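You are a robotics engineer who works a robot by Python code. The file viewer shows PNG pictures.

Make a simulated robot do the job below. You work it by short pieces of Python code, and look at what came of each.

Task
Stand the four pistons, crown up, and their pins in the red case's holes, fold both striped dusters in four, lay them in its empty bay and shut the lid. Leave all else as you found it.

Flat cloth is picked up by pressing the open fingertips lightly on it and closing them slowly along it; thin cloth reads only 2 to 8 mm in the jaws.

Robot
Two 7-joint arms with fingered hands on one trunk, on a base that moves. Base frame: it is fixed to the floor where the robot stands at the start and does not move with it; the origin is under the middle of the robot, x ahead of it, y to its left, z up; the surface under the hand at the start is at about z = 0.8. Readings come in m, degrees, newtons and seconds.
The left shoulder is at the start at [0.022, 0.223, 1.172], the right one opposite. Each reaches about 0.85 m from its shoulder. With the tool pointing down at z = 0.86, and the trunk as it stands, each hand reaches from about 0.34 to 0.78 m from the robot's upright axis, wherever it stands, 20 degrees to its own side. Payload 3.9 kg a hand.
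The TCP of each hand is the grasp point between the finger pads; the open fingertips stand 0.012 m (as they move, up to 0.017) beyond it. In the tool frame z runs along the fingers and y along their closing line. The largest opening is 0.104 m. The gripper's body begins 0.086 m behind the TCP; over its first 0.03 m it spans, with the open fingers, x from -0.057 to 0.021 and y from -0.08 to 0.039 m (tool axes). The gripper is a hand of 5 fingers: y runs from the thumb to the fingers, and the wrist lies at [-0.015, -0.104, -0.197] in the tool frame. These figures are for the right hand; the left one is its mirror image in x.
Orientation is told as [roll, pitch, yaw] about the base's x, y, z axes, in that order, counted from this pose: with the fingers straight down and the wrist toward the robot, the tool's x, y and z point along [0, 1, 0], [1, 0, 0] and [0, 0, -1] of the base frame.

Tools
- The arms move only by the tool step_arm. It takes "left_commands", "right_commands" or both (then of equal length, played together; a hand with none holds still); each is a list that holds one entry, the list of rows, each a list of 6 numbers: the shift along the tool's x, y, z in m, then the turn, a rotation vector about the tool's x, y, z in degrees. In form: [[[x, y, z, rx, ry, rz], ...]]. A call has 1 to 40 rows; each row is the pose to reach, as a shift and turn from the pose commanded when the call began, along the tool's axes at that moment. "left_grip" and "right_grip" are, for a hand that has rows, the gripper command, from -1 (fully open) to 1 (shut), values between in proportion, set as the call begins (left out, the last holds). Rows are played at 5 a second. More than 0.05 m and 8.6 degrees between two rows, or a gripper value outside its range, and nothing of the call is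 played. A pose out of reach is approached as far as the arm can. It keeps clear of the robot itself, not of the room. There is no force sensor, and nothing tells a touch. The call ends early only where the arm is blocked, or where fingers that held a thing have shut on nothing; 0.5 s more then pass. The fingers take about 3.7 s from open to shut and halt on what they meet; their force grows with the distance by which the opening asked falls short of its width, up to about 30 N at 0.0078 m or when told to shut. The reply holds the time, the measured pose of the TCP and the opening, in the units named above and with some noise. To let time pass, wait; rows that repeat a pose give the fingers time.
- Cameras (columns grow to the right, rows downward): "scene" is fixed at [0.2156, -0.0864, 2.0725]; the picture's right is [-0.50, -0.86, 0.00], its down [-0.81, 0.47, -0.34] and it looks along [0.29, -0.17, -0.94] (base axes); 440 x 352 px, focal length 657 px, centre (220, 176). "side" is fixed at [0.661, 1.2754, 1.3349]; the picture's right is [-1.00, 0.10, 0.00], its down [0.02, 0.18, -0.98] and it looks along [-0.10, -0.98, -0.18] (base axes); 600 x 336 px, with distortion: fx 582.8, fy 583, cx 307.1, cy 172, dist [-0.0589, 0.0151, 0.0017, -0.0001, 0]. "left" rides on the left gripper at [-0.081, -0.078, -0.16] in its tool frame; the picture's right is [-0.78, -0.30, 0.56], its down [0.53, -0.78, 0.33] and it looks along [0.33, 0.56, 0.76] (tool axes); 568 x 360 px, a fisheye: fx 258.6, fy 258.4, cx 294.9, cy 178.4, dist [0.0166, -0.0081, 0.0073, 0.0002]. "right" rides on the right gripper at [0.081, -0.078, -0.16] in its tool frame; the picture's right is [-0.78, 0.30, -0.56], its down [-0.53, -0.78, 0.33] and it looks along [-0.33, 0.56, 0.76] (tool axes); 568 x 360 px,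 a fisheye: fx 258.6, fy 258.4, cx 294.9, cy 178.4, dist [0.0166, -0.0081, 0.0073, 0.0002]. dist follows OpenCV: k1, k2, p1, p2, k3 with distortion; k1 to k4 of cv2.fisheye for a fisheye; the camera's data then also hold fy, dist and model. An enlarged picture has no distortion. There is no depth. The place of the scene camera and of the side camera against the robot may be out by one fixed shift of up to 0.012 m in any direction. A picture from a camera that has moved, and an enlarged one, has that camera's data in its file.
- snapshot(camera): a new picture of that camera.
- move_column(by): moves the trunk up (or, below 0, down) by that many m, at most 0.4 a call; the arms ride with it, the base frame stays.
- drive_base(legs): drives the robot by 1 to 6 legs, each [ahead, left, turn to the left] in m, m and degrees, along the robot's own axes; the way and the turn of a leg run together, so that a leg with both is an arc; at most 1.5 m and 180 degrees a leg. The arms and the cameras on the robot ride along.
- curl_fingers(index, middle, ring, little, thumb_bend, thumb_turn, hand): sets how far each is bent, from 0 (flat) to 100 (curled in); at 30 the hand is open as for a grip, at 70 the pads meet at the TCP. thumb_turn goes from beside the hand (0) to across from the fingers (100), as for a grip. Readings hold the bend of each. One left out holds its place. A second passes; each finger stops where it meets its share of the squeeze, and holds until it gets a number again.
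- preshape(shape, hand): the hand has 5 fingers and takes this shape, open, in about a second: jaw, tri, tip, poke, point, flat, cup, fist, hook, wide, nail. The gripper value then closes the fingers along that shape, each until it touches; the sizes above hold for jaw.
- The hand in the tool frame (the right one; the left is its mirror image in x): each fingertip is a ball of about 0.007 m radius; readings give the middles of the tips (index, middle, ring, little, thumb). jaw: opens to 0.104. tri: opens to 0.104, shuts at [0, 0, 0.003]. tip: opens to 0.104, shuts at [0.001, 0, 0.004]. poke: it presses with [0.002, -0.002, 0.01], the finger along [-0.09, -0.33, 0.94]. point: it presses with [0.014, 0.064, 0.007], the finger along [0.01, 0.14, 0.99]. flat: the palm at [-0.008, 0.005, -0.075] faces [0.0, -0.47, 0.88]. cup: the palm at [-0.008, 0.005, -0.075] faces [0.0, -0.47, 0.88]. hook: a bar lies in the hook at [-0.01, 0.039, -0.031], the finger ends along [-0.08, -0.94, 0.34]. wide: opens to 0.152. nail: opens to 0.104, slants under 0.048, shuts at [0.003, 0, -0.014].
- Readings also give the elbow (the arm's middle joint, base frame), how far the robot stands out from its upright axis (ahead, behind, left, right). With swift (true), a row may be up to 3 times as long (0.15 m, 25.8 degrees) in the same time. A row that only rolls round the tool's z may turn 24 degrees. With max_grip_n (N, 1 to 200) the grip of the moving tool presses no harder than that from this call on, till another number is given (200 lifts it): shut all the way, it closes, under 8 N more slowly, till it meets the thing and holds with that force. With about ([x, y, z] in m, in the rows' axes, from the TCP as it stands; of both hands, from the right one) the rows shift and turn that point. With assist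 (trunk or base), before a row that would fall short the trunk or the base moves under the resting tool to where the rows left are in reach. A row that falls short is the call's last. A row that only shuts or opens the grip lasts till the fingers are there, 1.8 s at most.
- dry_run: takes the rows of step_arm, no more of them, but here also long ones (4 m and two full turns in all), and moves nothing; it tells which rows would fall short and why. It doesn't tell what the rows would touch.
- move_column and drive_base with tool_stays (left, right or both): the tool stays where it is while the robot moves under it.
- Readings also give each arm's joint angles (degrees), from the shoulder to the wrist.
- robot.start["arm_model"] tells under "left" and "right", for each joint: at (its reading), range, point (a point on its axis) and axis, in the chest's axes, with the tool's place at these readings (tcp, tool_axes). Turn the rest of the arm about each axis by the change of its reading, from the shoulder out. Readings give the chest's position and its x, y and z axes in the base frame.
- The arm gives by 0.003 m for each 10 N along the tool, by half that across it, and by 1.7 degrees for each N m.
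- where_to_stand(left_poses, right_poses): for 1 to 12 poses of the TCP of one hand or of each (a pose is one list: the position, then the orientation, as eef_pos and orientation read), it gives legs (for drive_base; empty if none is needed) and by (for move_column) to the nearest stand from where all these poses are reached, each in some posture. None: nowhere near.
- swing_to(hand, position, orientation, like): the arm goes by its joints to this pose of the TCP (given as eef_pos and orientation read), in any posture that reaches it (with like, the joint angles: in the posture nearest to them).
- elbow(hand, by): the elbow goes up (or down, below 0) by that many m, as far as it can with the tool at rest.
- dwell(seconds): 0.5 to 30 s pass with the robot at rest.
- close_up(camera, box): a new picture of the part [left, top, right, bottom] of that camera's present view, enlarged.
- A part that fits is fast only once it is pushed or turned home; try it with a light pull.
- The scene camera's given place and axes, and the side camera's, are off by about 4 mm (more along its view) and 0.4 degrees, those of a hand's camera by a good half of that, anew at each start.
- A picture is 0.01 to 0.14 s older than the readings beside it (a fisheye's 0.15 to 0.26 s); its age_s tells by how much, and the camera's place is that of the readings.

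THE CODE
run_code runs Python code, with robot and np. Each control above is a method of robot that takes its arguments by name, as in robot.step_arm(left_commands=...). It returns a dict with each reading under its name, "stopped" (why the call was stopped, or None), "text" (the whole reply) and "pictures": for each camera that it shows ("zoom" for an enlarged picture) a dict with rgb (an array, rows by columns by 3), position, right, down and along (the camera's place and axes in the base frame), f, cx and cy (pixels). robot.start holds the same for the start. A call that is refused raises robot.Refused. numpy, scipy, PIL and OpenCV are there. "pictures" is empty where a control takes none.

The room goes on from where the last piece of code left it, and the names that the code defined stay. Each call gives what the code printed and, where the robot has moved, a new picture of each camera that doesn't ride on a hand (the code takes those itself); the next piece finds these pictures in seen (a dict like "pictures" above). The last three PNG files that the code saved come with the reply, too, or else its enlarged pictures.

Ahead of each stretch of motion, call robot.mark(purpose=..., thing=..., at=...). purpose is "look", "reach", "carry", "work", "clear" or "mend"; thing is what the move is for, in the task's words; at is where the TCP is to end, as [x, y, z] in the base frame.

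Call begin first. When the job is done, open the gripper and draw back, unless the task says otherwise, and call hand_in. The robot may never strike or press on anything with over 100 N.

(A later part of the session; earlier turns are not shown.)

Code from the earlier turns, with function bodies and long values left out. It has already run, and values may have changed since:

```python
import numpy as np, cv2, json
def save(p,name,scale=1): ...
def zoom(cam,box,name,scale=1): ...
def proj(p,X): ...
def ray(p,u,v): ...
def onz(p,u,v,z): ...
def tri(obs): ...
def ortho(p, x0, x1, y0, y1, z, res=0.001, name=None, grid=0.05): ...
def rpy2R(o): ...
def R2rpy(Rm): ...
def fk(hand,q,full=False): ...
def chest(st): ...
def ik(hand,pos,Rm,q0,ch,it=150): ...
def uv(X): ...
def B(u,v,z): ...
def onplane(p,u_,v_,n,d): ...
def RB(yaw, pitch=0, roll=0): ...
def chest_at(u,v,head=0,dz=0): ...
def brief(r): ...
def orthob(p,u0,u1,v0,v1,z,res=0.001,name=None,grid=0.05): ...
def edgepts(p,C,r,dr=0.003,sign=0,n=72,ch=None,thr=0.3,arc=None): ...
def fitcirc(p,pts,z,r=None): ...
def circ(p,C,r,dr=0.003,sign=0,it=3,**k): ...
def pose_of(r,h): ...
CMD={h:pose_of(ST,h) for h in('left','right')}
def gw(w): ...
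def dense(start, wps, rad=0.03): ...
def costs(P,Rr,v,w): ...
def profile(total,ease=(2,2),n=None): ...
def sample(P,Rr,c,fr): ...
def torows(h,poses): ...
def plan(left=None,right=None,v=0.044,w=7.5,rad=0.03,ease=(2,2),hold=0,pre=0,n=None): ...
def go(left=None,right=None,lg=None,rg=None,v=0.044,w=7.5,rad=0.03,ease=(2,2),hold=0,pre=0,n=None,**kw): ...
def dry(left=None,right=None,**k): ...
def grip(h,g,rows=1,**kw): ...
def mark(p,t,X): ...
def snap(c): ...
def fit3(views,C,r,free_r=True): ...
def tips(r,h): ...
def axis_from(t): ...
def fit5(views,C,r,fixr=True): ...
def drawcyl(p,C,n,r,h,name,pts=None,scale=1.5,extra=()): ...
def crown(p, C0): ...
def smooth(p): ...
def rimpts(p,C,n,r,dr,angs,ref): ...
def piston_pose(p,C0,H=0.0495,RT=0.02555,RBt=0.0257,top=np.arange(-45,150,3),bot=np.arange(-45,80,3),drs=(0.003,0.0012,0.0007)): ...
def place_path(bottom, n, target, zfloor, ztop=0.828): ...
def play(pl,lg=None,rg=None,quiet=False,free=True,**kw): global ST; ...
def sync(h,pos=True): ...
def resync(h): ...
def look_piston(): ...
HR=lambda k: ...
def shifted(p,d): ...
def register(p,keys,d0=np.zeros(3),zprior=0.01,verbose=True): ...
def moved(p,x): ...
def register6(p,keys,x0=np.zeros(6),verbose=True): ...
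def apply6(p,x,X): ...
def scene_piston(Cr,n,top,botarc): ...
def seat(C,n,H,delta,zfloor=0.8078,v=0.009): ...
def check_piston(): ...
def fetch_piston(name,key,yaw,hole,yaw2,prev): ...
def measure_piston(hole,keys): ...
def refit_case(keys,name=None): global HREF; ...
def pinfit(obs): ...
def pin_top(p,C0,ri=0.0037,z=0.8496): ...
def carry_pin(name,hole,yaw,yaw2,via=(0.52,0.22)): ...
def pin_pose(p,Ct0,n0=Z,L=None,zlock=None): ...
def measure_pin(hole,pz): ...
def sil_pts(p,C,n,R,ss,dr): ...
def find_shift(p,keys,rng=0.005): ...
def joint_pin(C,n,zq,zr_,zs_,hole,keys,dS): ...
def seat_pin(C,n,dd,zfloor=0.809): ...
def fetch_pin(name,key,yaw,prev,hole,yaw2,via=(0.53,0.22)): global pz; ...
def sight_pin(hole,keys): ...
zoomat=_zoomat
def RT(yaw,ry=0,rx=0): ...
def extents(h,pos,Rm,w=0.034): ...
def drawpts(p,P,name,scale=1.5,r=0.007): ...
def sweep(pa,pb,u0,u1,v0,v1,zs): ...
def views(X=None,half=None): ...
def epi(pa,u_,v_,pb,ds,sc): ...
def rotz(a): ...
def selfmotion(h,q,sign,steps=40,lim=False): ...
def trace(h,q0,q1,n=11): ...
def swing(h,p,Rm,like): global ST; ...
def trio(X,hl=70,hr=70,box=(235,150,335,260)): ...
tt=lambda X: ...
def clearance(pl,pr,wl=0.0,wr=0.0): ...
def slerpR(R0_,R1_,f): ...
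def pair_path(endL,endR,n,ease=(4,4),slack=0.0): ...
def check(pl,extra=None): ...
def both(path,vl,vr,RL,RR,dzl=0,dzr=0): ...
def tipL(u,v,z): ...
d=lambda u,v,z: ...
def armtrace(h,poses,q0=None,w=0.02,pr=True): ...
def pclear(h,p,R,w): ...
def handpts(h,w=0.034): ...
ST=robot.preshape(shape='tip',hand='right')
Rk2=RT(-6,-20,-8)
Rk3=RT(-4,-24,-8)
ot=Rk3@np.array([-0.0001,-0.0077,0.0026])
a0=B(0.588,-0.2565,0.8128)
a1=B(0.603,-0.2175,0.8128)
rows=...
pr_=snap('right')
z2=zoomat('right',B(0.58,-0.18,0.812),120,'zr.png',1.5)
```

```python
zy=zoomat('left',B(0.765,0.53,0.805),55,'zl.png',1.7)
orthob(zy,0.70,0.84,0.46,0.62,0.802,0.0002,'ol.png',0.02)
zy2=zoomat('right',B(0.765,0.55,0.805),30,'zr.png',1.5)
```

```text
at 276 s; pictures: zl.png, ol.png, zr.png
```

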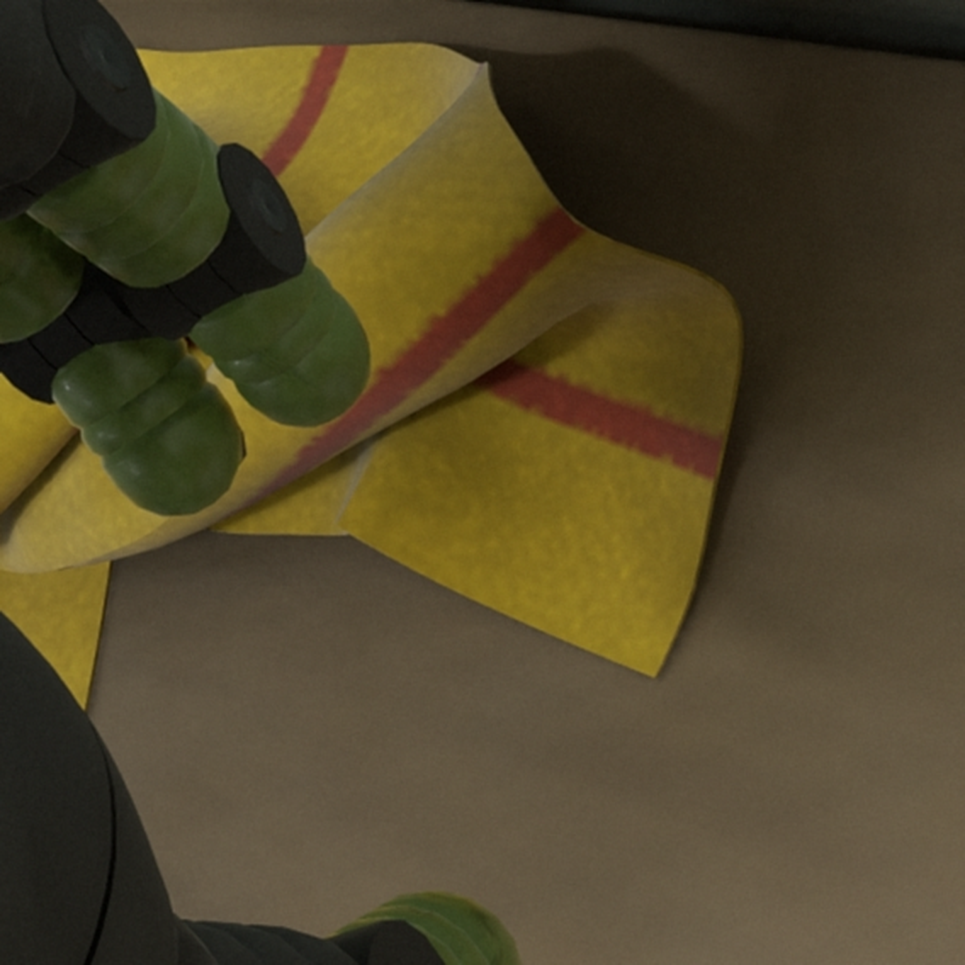

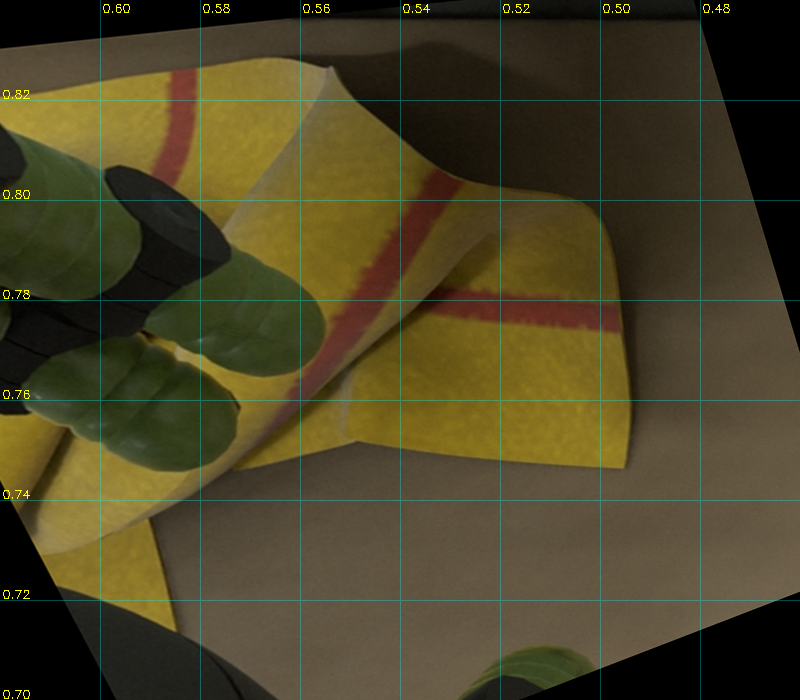

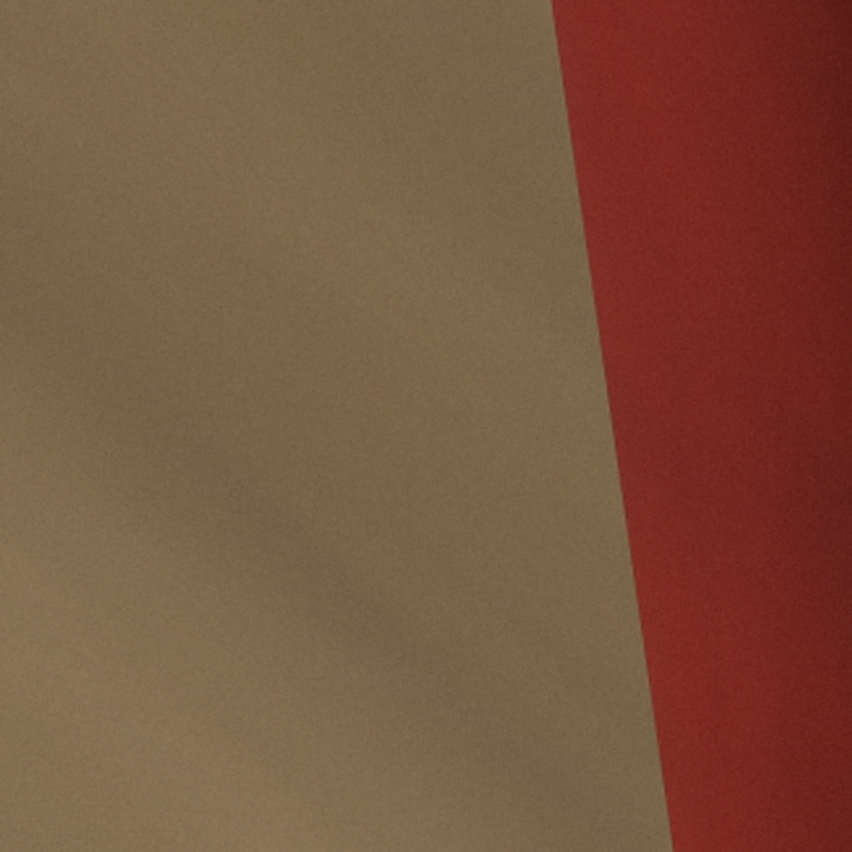

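```python
RY=RT(40,0,0); RA=RT(5,62,0)
bis=np.array([np.cos(np.radians(40)),np.sin(np.radians(40))])
cA=np.array([0.7465,0.495])
def yb(s,z): return B(*(cA+bis*s),z)
pl=plan(left=[(yb(0.014,0.842),RY)],right=[(B(0.57,-0.17,0.98),RT(0,5,-3),0.06),(B(0.55,0.13,1.05),RA)],v=0.044,w=8,ease=(2,3))
print(len(pl['left'])); check(pl)
armtrace('right',pl['right'][::3]+[pl['right'][-1]],w=0.04)
```

```text
12
min clearance 0.276
every row is in reach
[ 0.588 -0.21   0.9  ] e 0.0 q [92, 82, -106, 105, 49, -44, 41] elb [ 0.19 -0.29  1.17] hand [ 0.416 -0.257  0.888] [ 0.637 -0.078  1.135]
[ 0.568 -0.139  0.985] e 0.0 q [101, 86, -99, 109, 81, -50, 30] elb [ 0.17 -0.29  1.17] hand [ 0.406 -0.239  0.975] [ 0.619 -0.067  1.221]
[ 0.56  -0.016  1.016] e 0.0 q [100, 82, -98, 114, 98, -40, 38] elb [ 0.19 -0.29  1.18] hand [ 0.408 -0.193  1.007] [ 0.612 -0.004  1.219]
[0.552 0.102 1.043] e 0.0 q [95, 74, -99, 119, 106, -21, 47] elb [ 0.23 -0.28  1.17] hand [ 0.411 -0.128  1.018] [0.606 0.115 1.224]
[0.55 0.13 1.05] e 0.0001 q [93, 72, -99, 120, 107, -16, 50] elb [ 0.25 -0.27  1.17] hand [ 0.412 -0.109  1.019] [0.604 0.144 1.221]
at 276 s; pictures: scene, side
```

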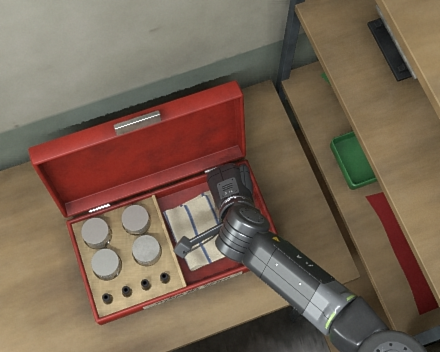

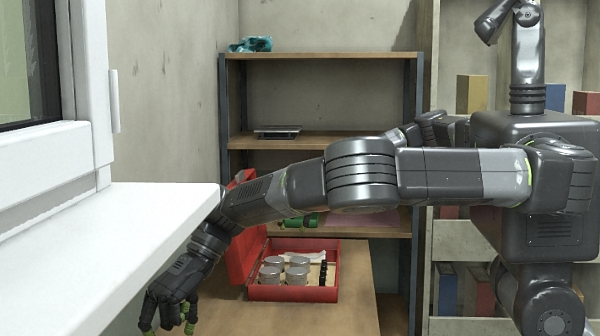

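```python
mark('reach','yellow duster',yb(0.023,0.811))
play(pl,lg=gw(0.033))
zy0=zy
zy=zoomat('left',B(0.765,0.52,0.805),60,'zl.png',1.7)
orthob(zy,0.70,0.84,0.46,0.62,0.802,0.0002,'ol.png',0.02)
zy2=zoomat('right',B(0.765,0.53,0.82),30,'zr.png',1.5)
p,R=pose_of(ST,'left'); T=np.array(ST['left_fingertips'])
for t in T[[0,1,4]]: print(t,uv(p+R@t).round(4))
```

```text
left 12 rows -> [0.7577 0.504  0.842 ] err mm [ 0.5 -0.   0. ] deg [-0.  -0.1 -0.1] w 0.0328 q [92, 24, -117, 62, -118, 62, -86]
right 12 rows -> [0.55   0.1296 1.0503] err mm [-0.  -0.4  0.3] deg [-0.1 -0.2 -0.3] w 0.041 q [96, 72, -102, 120, 106, -15, 51]
[-0.0078  0.0241  0.0045] [0.7812 0.5134 0.8376]
[0.0078 0.0238 0.0043] [0.771  0.5252 0.8377]
[ 0.0005 -0.0239  0.0027] [0.7391 0.489  0.8393]
at 280 s; pictures: scene, side, zl.png, ol.png, zr.png
```

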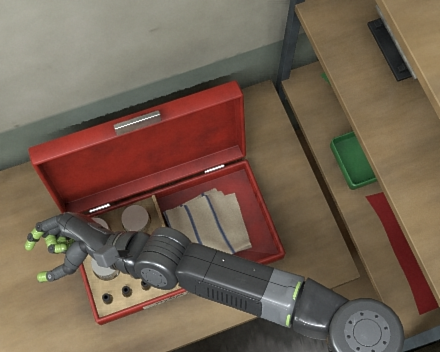

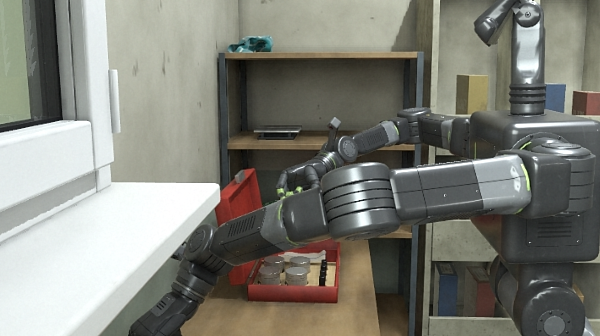

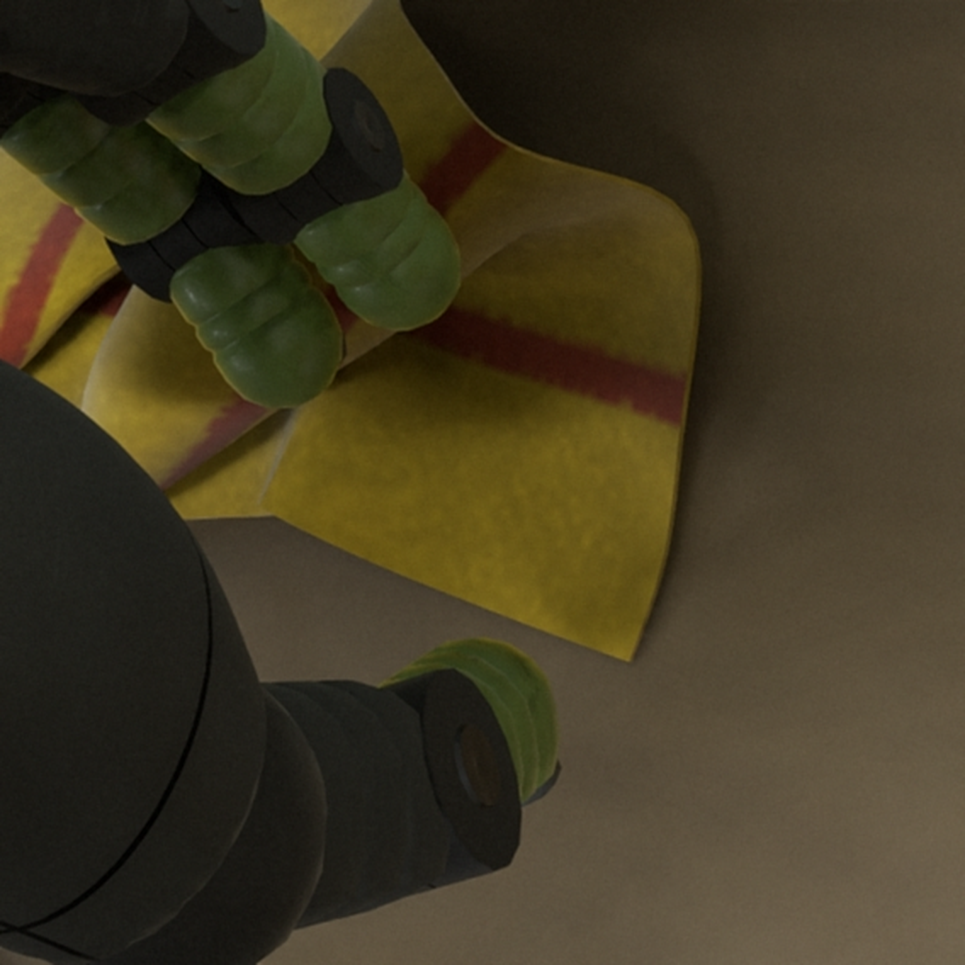

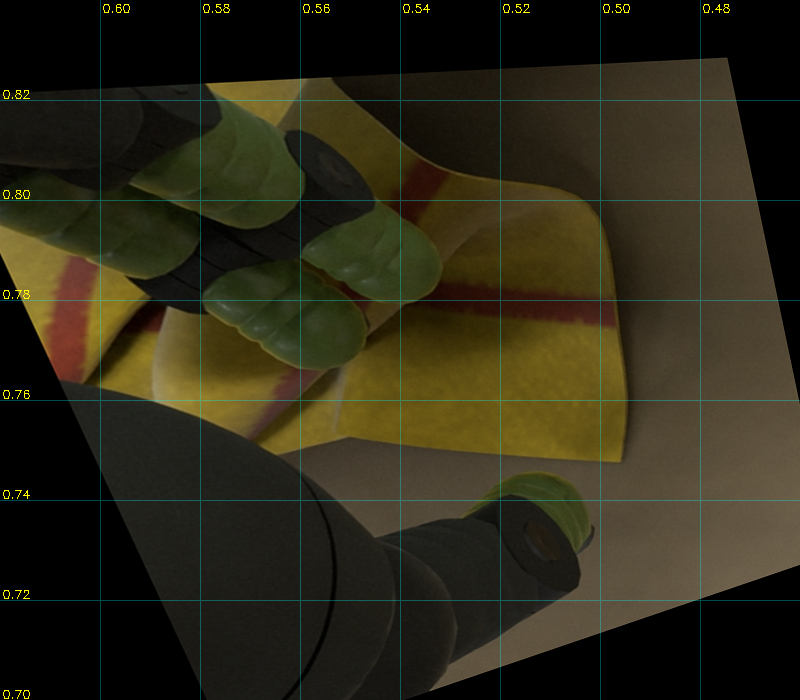

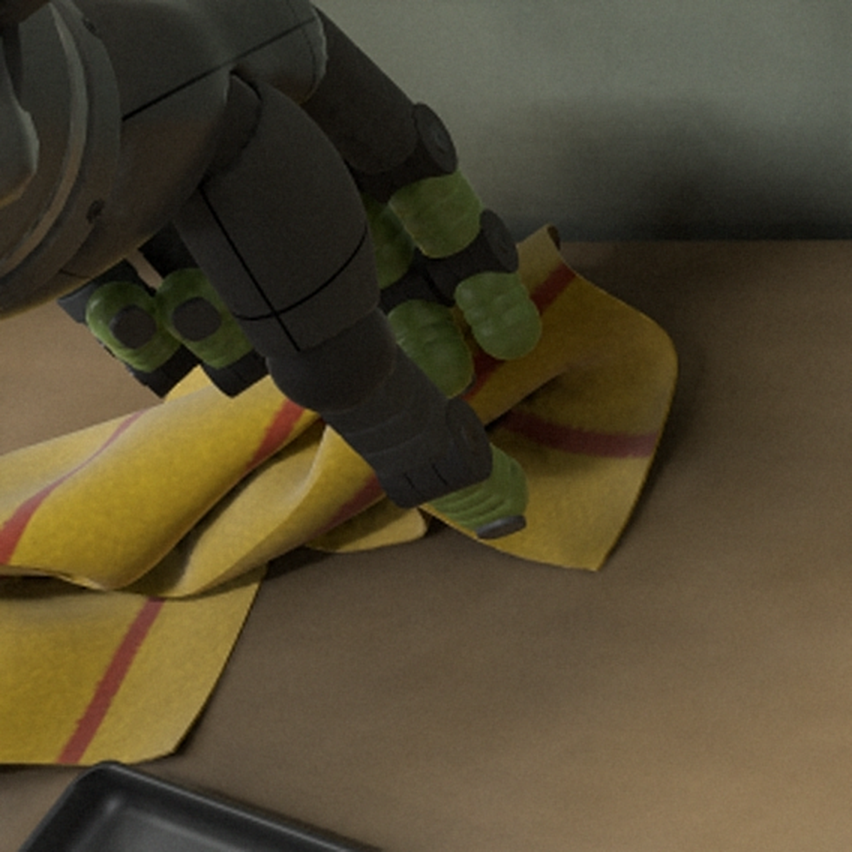

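```python
cA=np.array([0.7475,0.4955]); RY2=RT(40,0,-2)
rows=[(yb(0.0135,0.833),RY),(yb(0.014,0.822),RY2),(yb(0.017,0.8165),RY2),(yb(0.022,0.8145),RY2),(yb(0.0255,0.812),RY2),(yb(0.026,0.809),RY2)]
print(extents('left',*rows[-1],0.033))
play({'left':rows},free=False)
zy=zoomat('left',B(0.765,0.515,0.805),60,'zl.png',1.7)
zy2=zoomat('right',B(0.765,0.52,0.81),25,'zr.png',1.5)
p,R=pose_of(ST,'left'); T=np.array(ST['left_fingertips'])
for t in T[[0,1,4]]: print(t,uv(p+R@t).round(4))
```

```text
(array([0.623, 0.374, 0.799]), array([0.812, 0.575, 1.052]))
left 6 rows -> [0.7673 0.5108 0.8127] err mm [-0.1 -1.4  3.7] deg [-0.4  0.1 -0.2] w 0.0332 q [88, 21, -118, 56, -121, 58, -85]
[-0.0078  0.0241  0.0045] [0.7909 0.5203 0.809 ]
[0.0078 0.0238 0.0043] [0.7807 0.5321 0.8091]
[-0.0001 -0.0247  0.0034] [0.7485 0.495  0.8086]
at 281 s; pictures: scene, side, zl.png, zr.png
```

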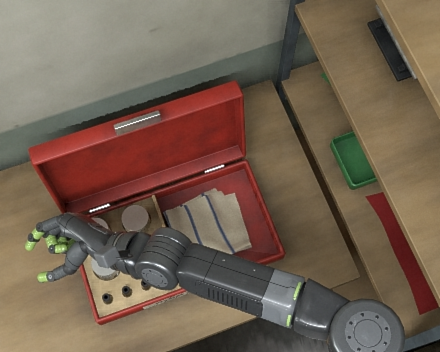

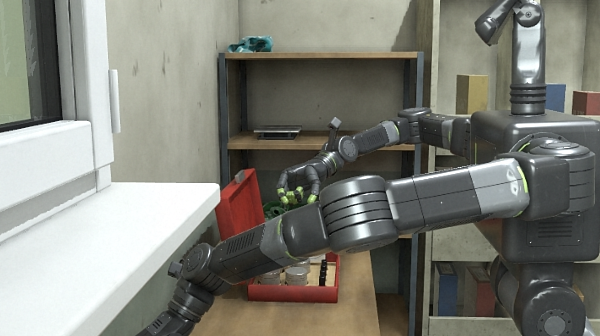

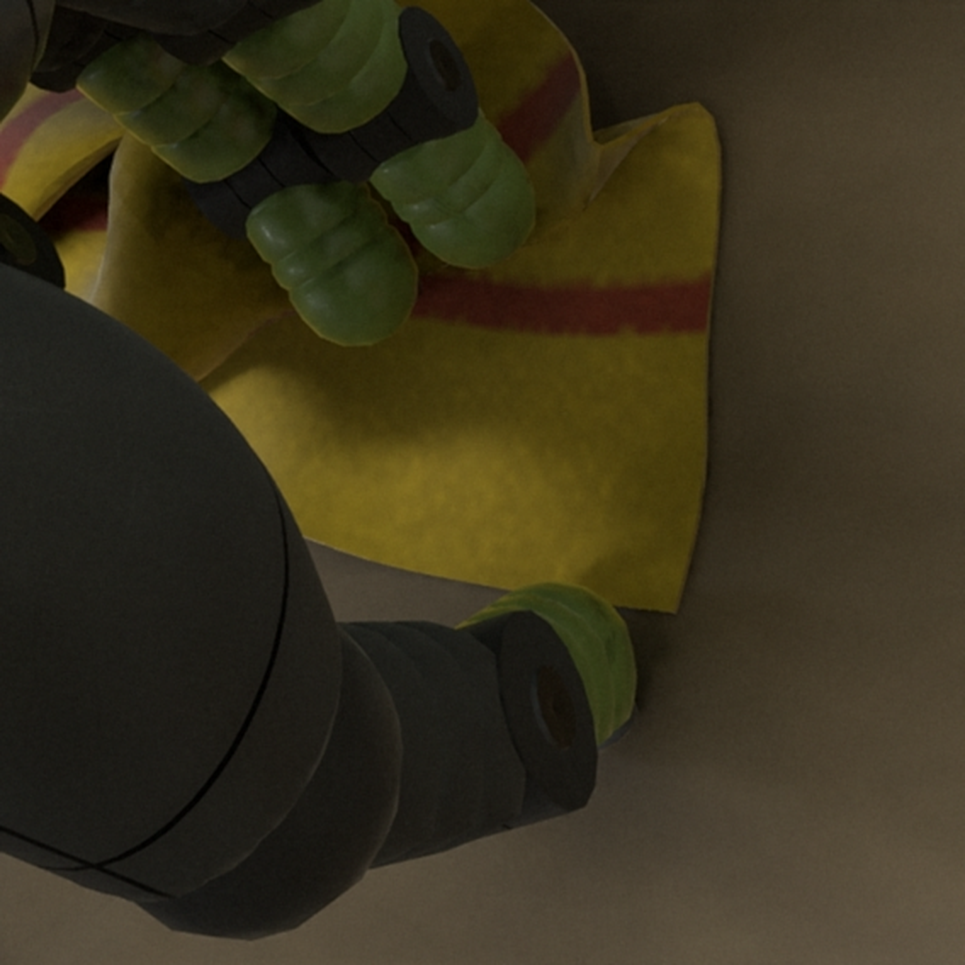

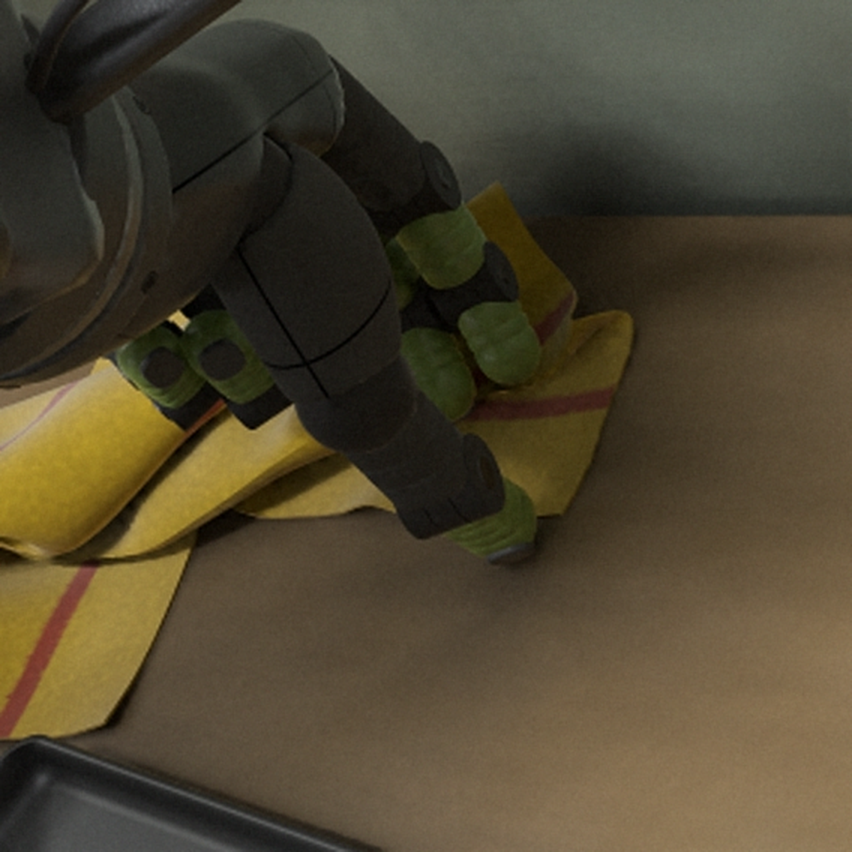

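```python
orthob(zy,0.72,0.82,0.47,0.57,0.802,0.00012,'ol.png',0.01)
print(uv(onz(zy,678/1.7,612/1.7,0.802)).round(4))
zr2=shifted(zy2,B(0.003,0.002,0)-B(0,0,0))
for nm,a,b in [('corner',(678,612),(563,516)),('s1',(711,303),(611,398)),('bend',(712,110),(632,318))]:
    X,r=tri([(zy,a[0]/1.7,a[1]/1.7),(zr2,b[0]/1.5,b[1]/1.5)]); print(nm,uv(X).round(4),np.round(r,4))
```

```text
[0.7555 0.4897 0.802 ]
corner [0.7567 0.491  0.7966] [0.0019 0.0019]
s1 [0.7878 0.4963 0.7966] [0.002 0.002]
bend [0.8082 0.5012 0.7985] [0.002 0.002]
at 281 s; pictures: ol.png
```

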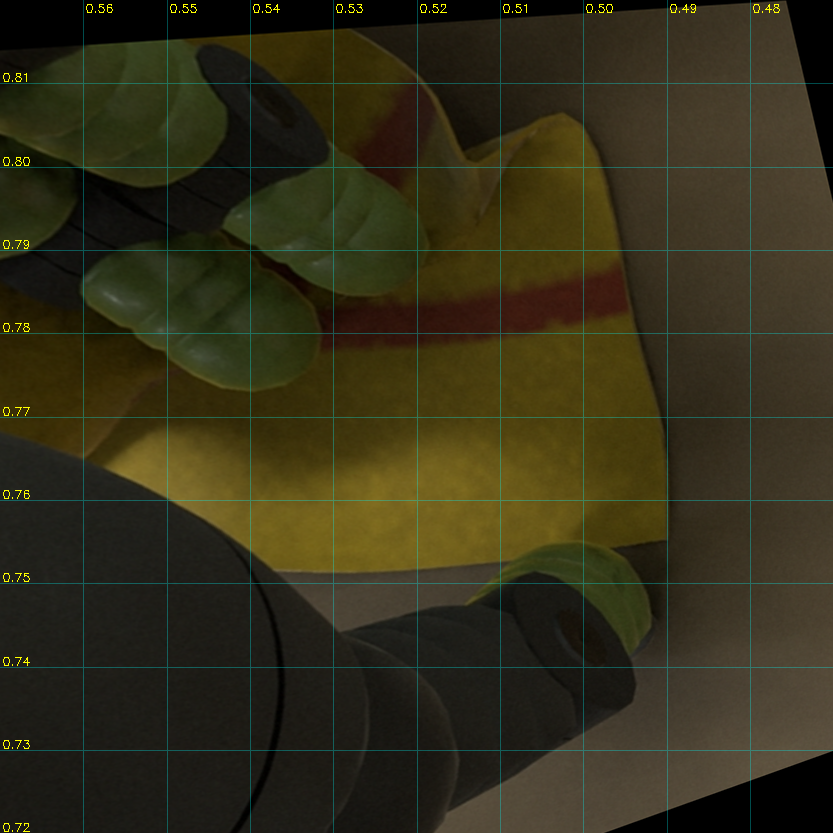

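```python
play({'left':[(yb(0.026,0.8095),RY2)]*8},lg=1,max_grip_n=20,free=False)
zy=zoomat('left',B(0.765,0.512,0.81),55,'zl.png',1.7)
zy2=zoomat('right',B(0.765,0.52,0.81),25,'zr.png',1.5)
p,R=pose_of(ST,'left'); T=np.array(ST['left_fingertips'])
for t in T[[0,1,4]]: print(t,uv(p+R@t).round(4))
print(np.linalg.norm(T[0]-T[4]), np.linalg.norm(T[1]-T[4]))
```

```text
left 8 rows -> [0.7683 0.5117 0.8107] err mm [ 0.9 -0.6  1.2] deg [-0.3  0.1 -0.2] w 0.0 q [88, 21, -118, 56, -121, 58, -85]
[-0.0095 -0.0005  0.0033] [0.7741 0.5041 0.8074]
[ 0.009  -0.0021  0.003 ] [0.761  0.5173 0.8076]
[-0.0024  0.0007  0.0011] [0.7704 0.5103 0.8096]
0.007529276193632427 0.011891593669479292
at 285 s; pictures: scene, side, zl.png, zr.png
```

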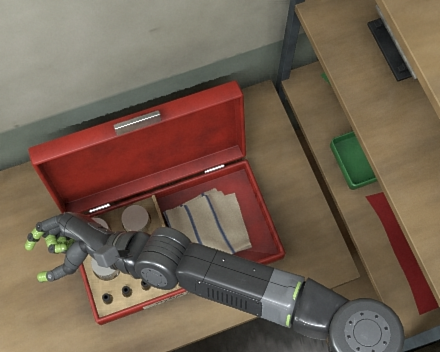

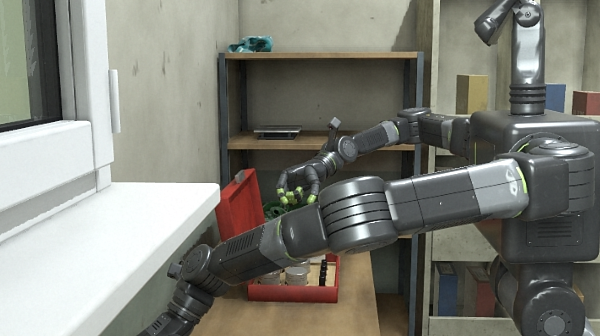

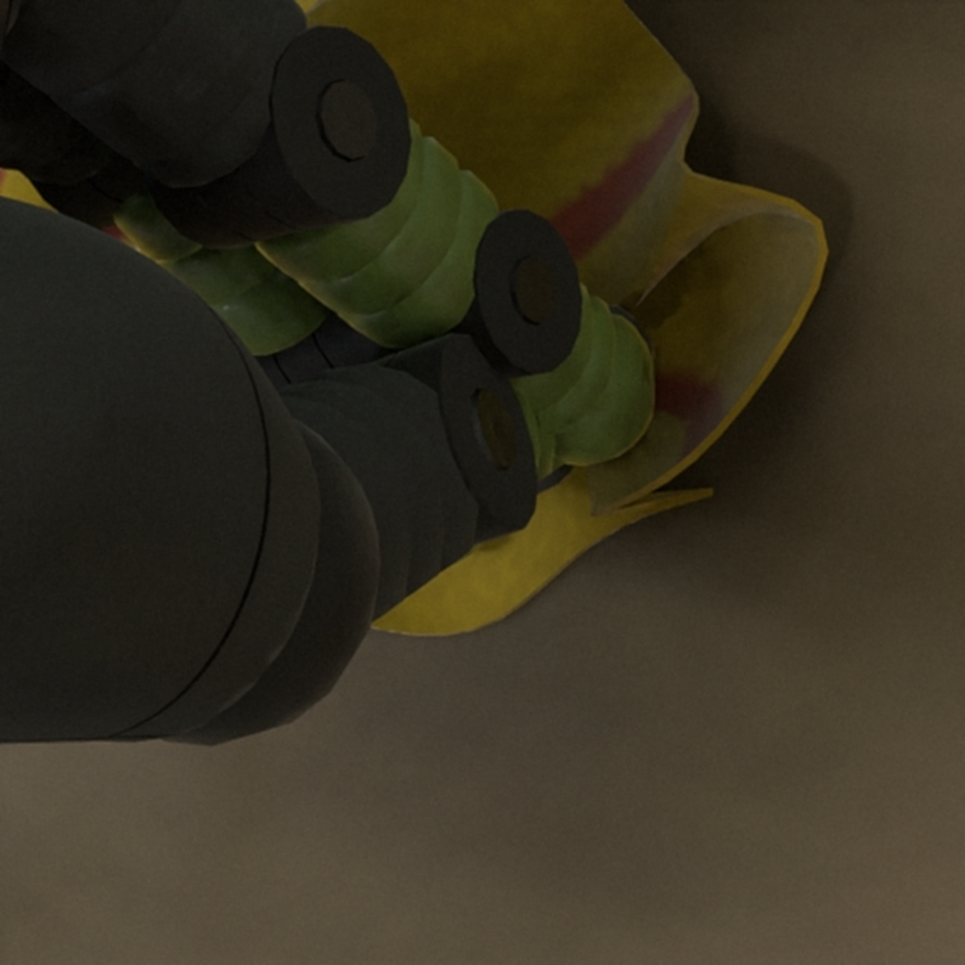

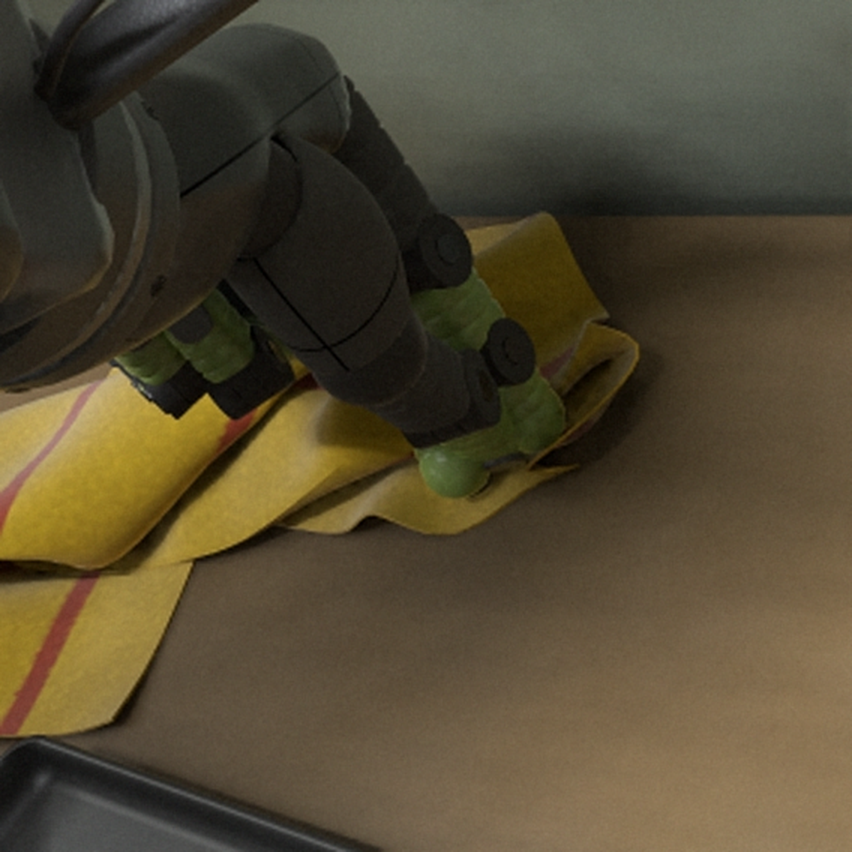

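```python
mark('mend','yellow duster: pinch the corner anew',yb(0.022,0.84))
play({'left':[(yb(0.0255,0.816),RY2),(yb(0.024,0.828),RY2),(yb(0.021,0.838),RY2),(yb(0.018,0.843),RY2),(yb(0.016,0.844),RY2)]},lg=gw(0.042),free=False)
zy=zoomat('left',B(0.765,0.512,0.805),60,'zl.png',1.7)
orthob(zy,0.71,0.82,0.46,0.58,0.802,0.00015,'ol.png',0.01)
zy2=zoomat('right',B(0.765,0.53,0.81),30,'zr.png',1.5)
p,R=pose_of(ST,'left'); T=np.array(ST['left_fingertips'])
for t in T[[0,1,4]]: print(t,uv(p+R@t).round(4))
```

```text
left 5 rows -> [0.76   0.5057 0.8438] err mm [ 0.2 -0.1 -0.2] deg [-0.3  0.1 -0.2] w 0.0413 q [92, 24, -117, 63, -120, 62, -84]
[-0.0094  0.0272  0.0034] [0.787  0.516  0.8413]
[0.009  0.0284 0.004 ] [0.7761 0.5309 0.8407]
[ 0.0002 -0.0296  0.0027] [0.7372 0.487  0.8402]
at 286 s; pictures: scene, side, zl.png, ol.png, zr.png
```

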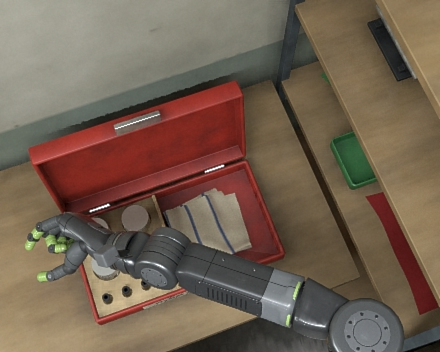

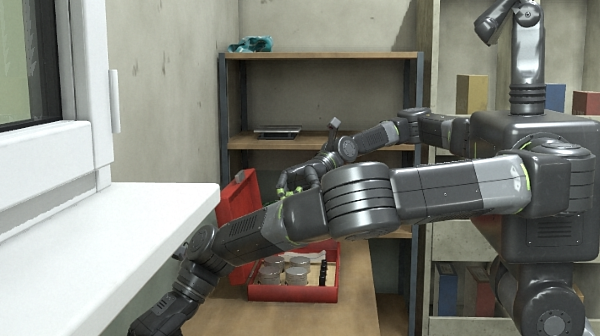

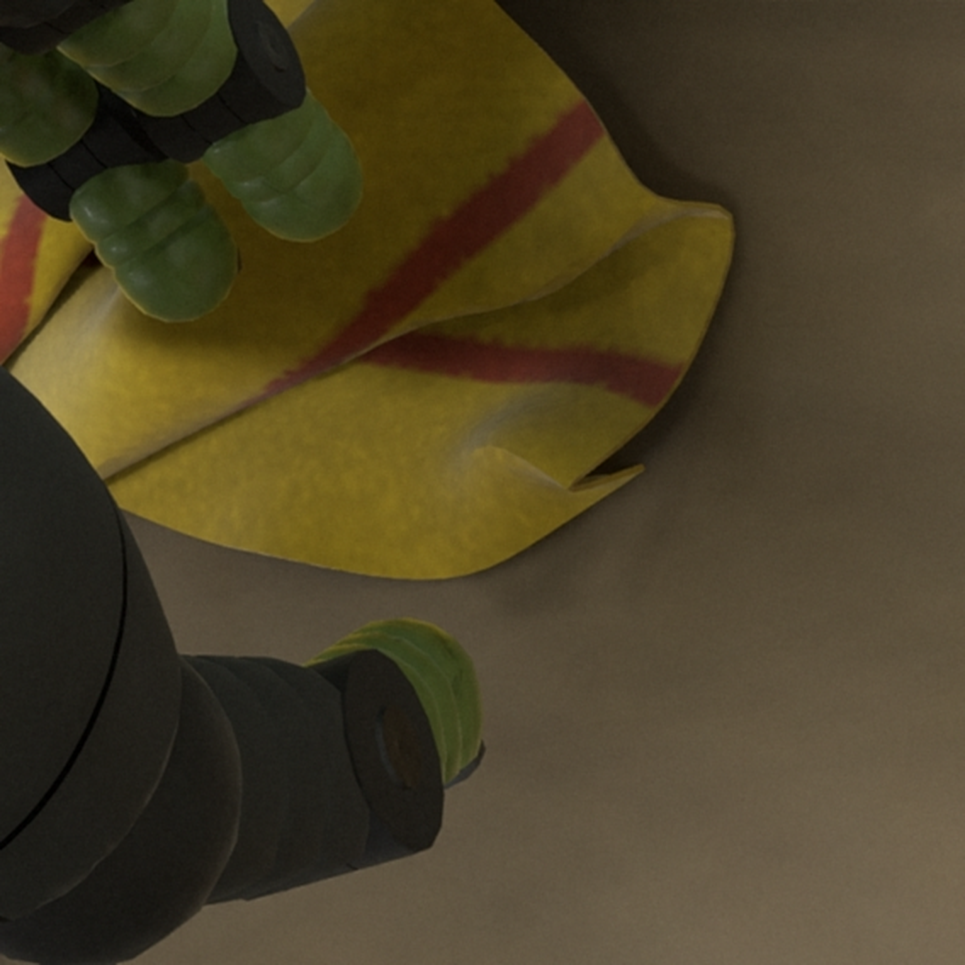

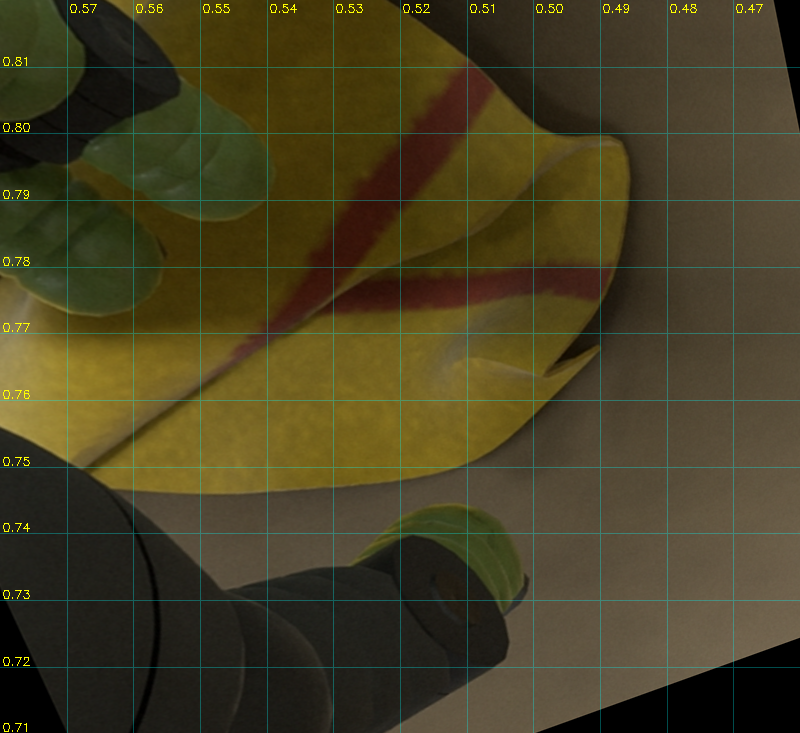

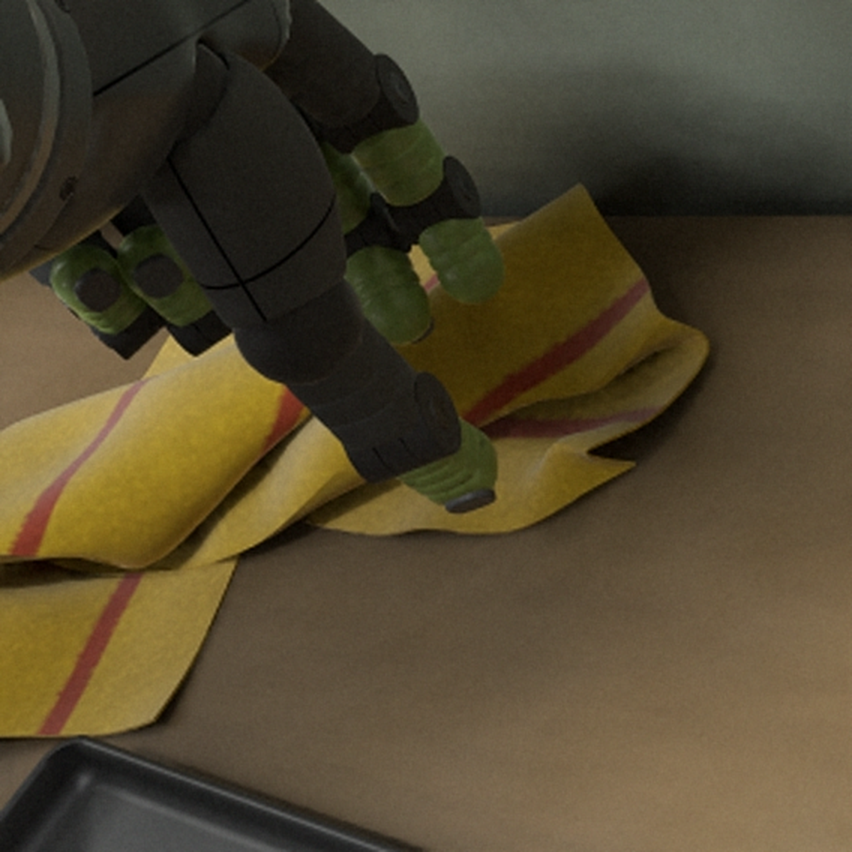

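```python
zr2=shifted(zy2,B(0.003,0.002,0)-B(0,0,0))
for nm,a,b in [('corner',(642,468),(634,463)),('kink',(572,489),(588,453)),('s1',(672,385),(655,413)),('bend',(730,213),(706,337)),('s2',(595,115),(647,289))]:
    X,r=tri([(zy,a[0]/1.7,a[1]/1.7),(zr2,b[0]/1.5,b[1]/1.5)]); print(nm,uv(X).round(4),np.round(r,4))
zy3=zoomat('right',B(0.74,0.59,0.81),45,'zr.png',1.8)
orthob(zy3,0.62,0.85,0.45,0.75,0.805,0.0003,'or.png',0.02)
pl_=snap('left'); save(pl_,'l.png',2)
```

```text
corner [0.7701 0.4907 0.7971] [0.0025 0.0025]
kink [0.7649 0.4933 0.8072] [0.0025 0.0025]
s1 [0.7796 0.4872 0.8019] [0.0025 0.0025]
bend [0.8011 0.486  0.8008] [0.0025 0.0025]
s2 [0.809  0.503  0.8074] [0.0023 0.0023]
at 286 s; pictures: zr.png, or.png, l.png
```

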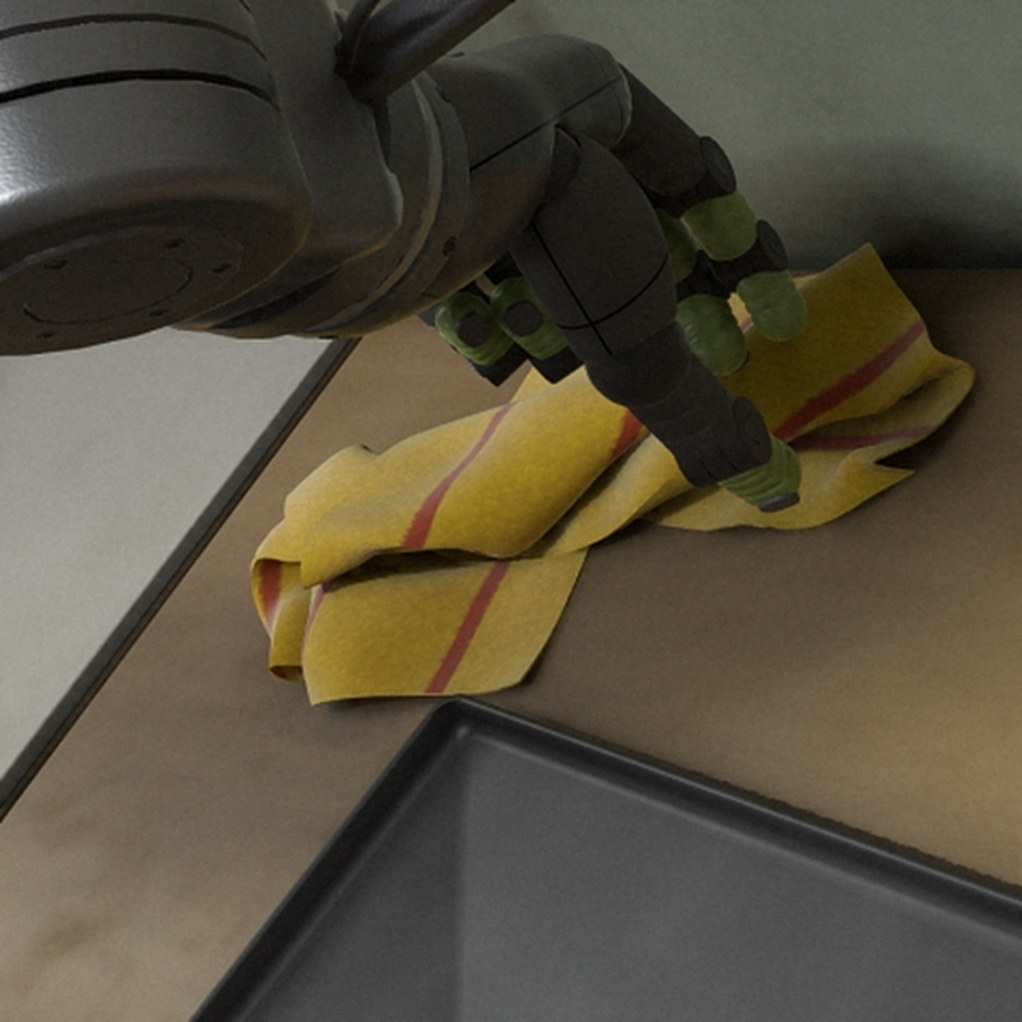

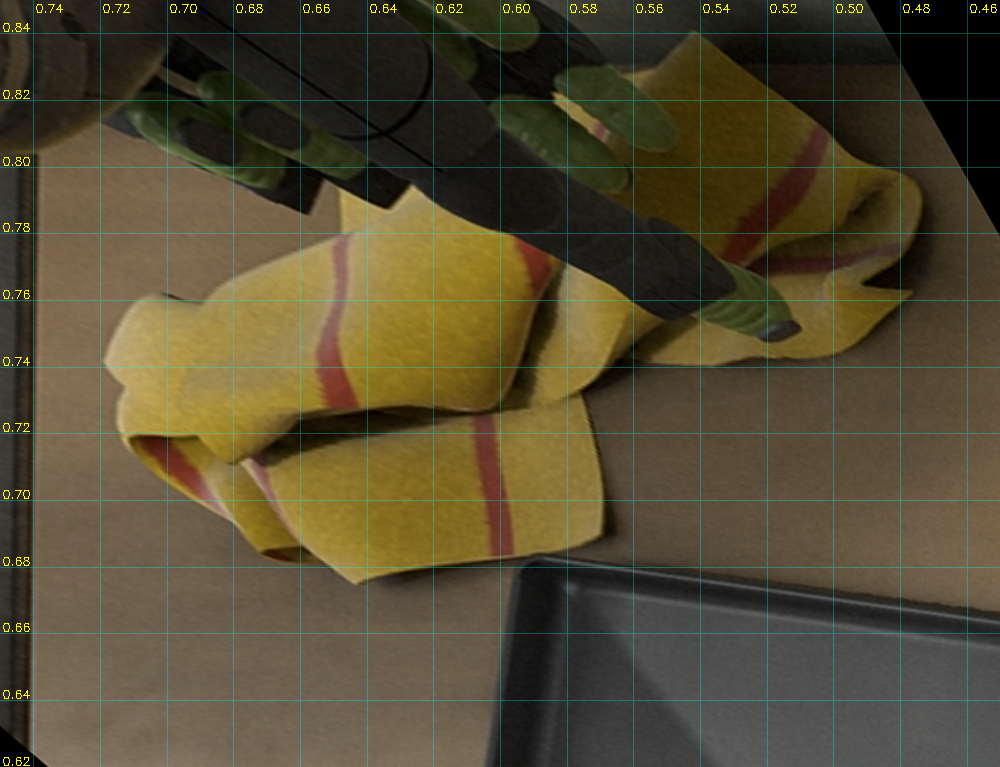

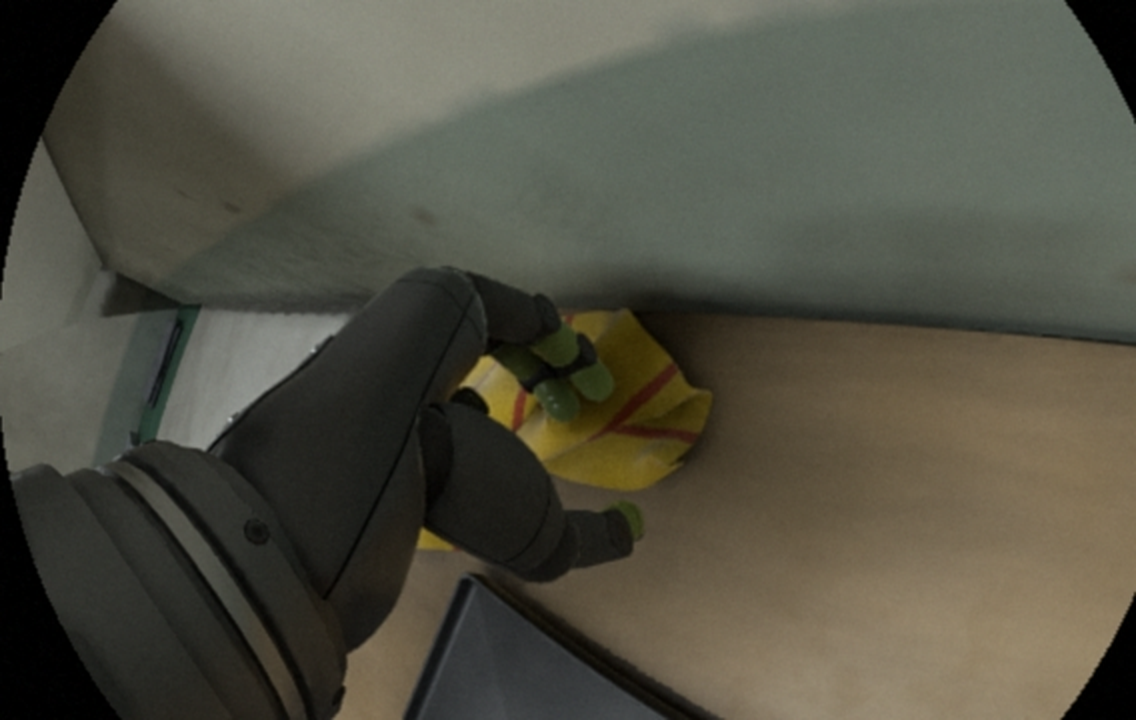

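```python
for yaw,rx in [(-15,-4),(-5,-4),(0,-5)]:
    Rq=RT(yaw,0,rx); P=B(0.7725,0.504,0.809)
    print(yaw,extents('left',P,Rq,0.024)); armtrace('left',[(P+B(0,0,0.03)-B(0,0,0),Rq),(P,Rq)],w=0.024)
    for t in [(-0.009,0.019,0.004),(0.009,0.019,0.004),(0,-0.019,0.003)]: print('   ',uv(P+Rq@np.array(t)).round(4))
```

```text
-15 (array([0.613, 0.427, 0.799]), array([0.816, 0.599, 1.048]))
[0.772 0.504 0.839] e 0.0 q [90, 34, -117, 61, -93, 25, -158] elb [0.4  0.65 1.15] hand [0.613 0.427 0.829] [0.816 0.599 1.078]
[0.772 0.504 0.809] e 0.0001 q [87, 32, -116, 58, -93, 23, -159] elb [0.41 0.64 1.13] hand [0.613 0.427 0.799] [0.816 0.599 1.048]
    [0.7887 0.4903 0.8063]
    [0.7934 0.5077 0.8063]
    [0.7544 0.5089 0.8047]
-5 (array([0.607, 0.409, 0.799]), array([0.814, 0.579, 1.048]))
[0.772 0.504 0.839] e 0.0 q [92, 33, -119, 64, -110, 29, -132] elb [0.41 0.64 1.16] hand [0.607 0.409 0.829] [0.814 0.579 1.078]
[0.772 0.504 0.809] e 0.0001 q [88, 31, -119, 61, -111, 26, -131] elb [0.41 0.63 1.14] hand [0.607 0.409 0.799] [0.814 0.579 1.048]
    [0.7909 0.4934 0.8063]
    [0.7924 0.5113 0.8063]
    [0.7538 0.5056 0.8047]
0 (array([0.602, 0.401, 0.798]), array([0.813, 0.569, 1.046]))
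[0.772 0.504 0.839] e 0.0001 q [92, 32, -120, 66, -118, 32, -120] elb [0.41 0.64 1.16] hand [0.602 0.401 0.828] [0.813 0.569 1.076]
[0.772 0.504 0.809] e 0.0001 q [89, 31, -120, 63, -120, 29, -118] elb [0.41 0.63 1.14] hand [0.602 0.401 0.798] [0.813 0.569 1.046]
    [0.7918 0.495  0.8067]
    [0.7918 0.513  0.8067]
    [0.7538 0.504  0.8044]
at 286 s; pictures: none, as the robot has not moved
```

```python
RY3=RT(-10,0,-4)
mark('mend','yellow duster: pinch the corner anew',B(0.773,0.5045,0.811))
go(left=[(B(0.770,0.504,0.84),RT(0,0,-3.5),0.01),(B(0.773,0.5045,0.826),RY3)],v=0.02,w=8,ease=(1,1),lg=gw(0.025))
zy=zoomat('left',B(0.77,0.505,0.805),55,'zl.png',1.7)
orthob(zy,0.72,0.82,0.46,0.56,0.803,0.00012,'ol.png',0.01)
p,R=pose_of(ST,'left'); T=np.array(ST['left_fingertips'])
for t in T[[0,1,4]]: print(t,uv(p+R@t).round(4))
```

```text
left 8 rows -> [0.773  0.5051 0.8258] err mm [ 0.   0.6 -0.2] deg [-0.   0.2  0.2] w 0.0235 q [89, 33, -117, 62, -102, 26, -145]
[-0.009   0.0192  0.0037] [0.7906 0.4929 0.8234]
[0.0088 0.019  0.0039] [0.7935 0.5105 0.8232]
[-0.0002 -0.0202  0.0037] [0.7534 0.5083 0.8208]
at 288 s; pictures: scene, side, zl.png, ol.png
```

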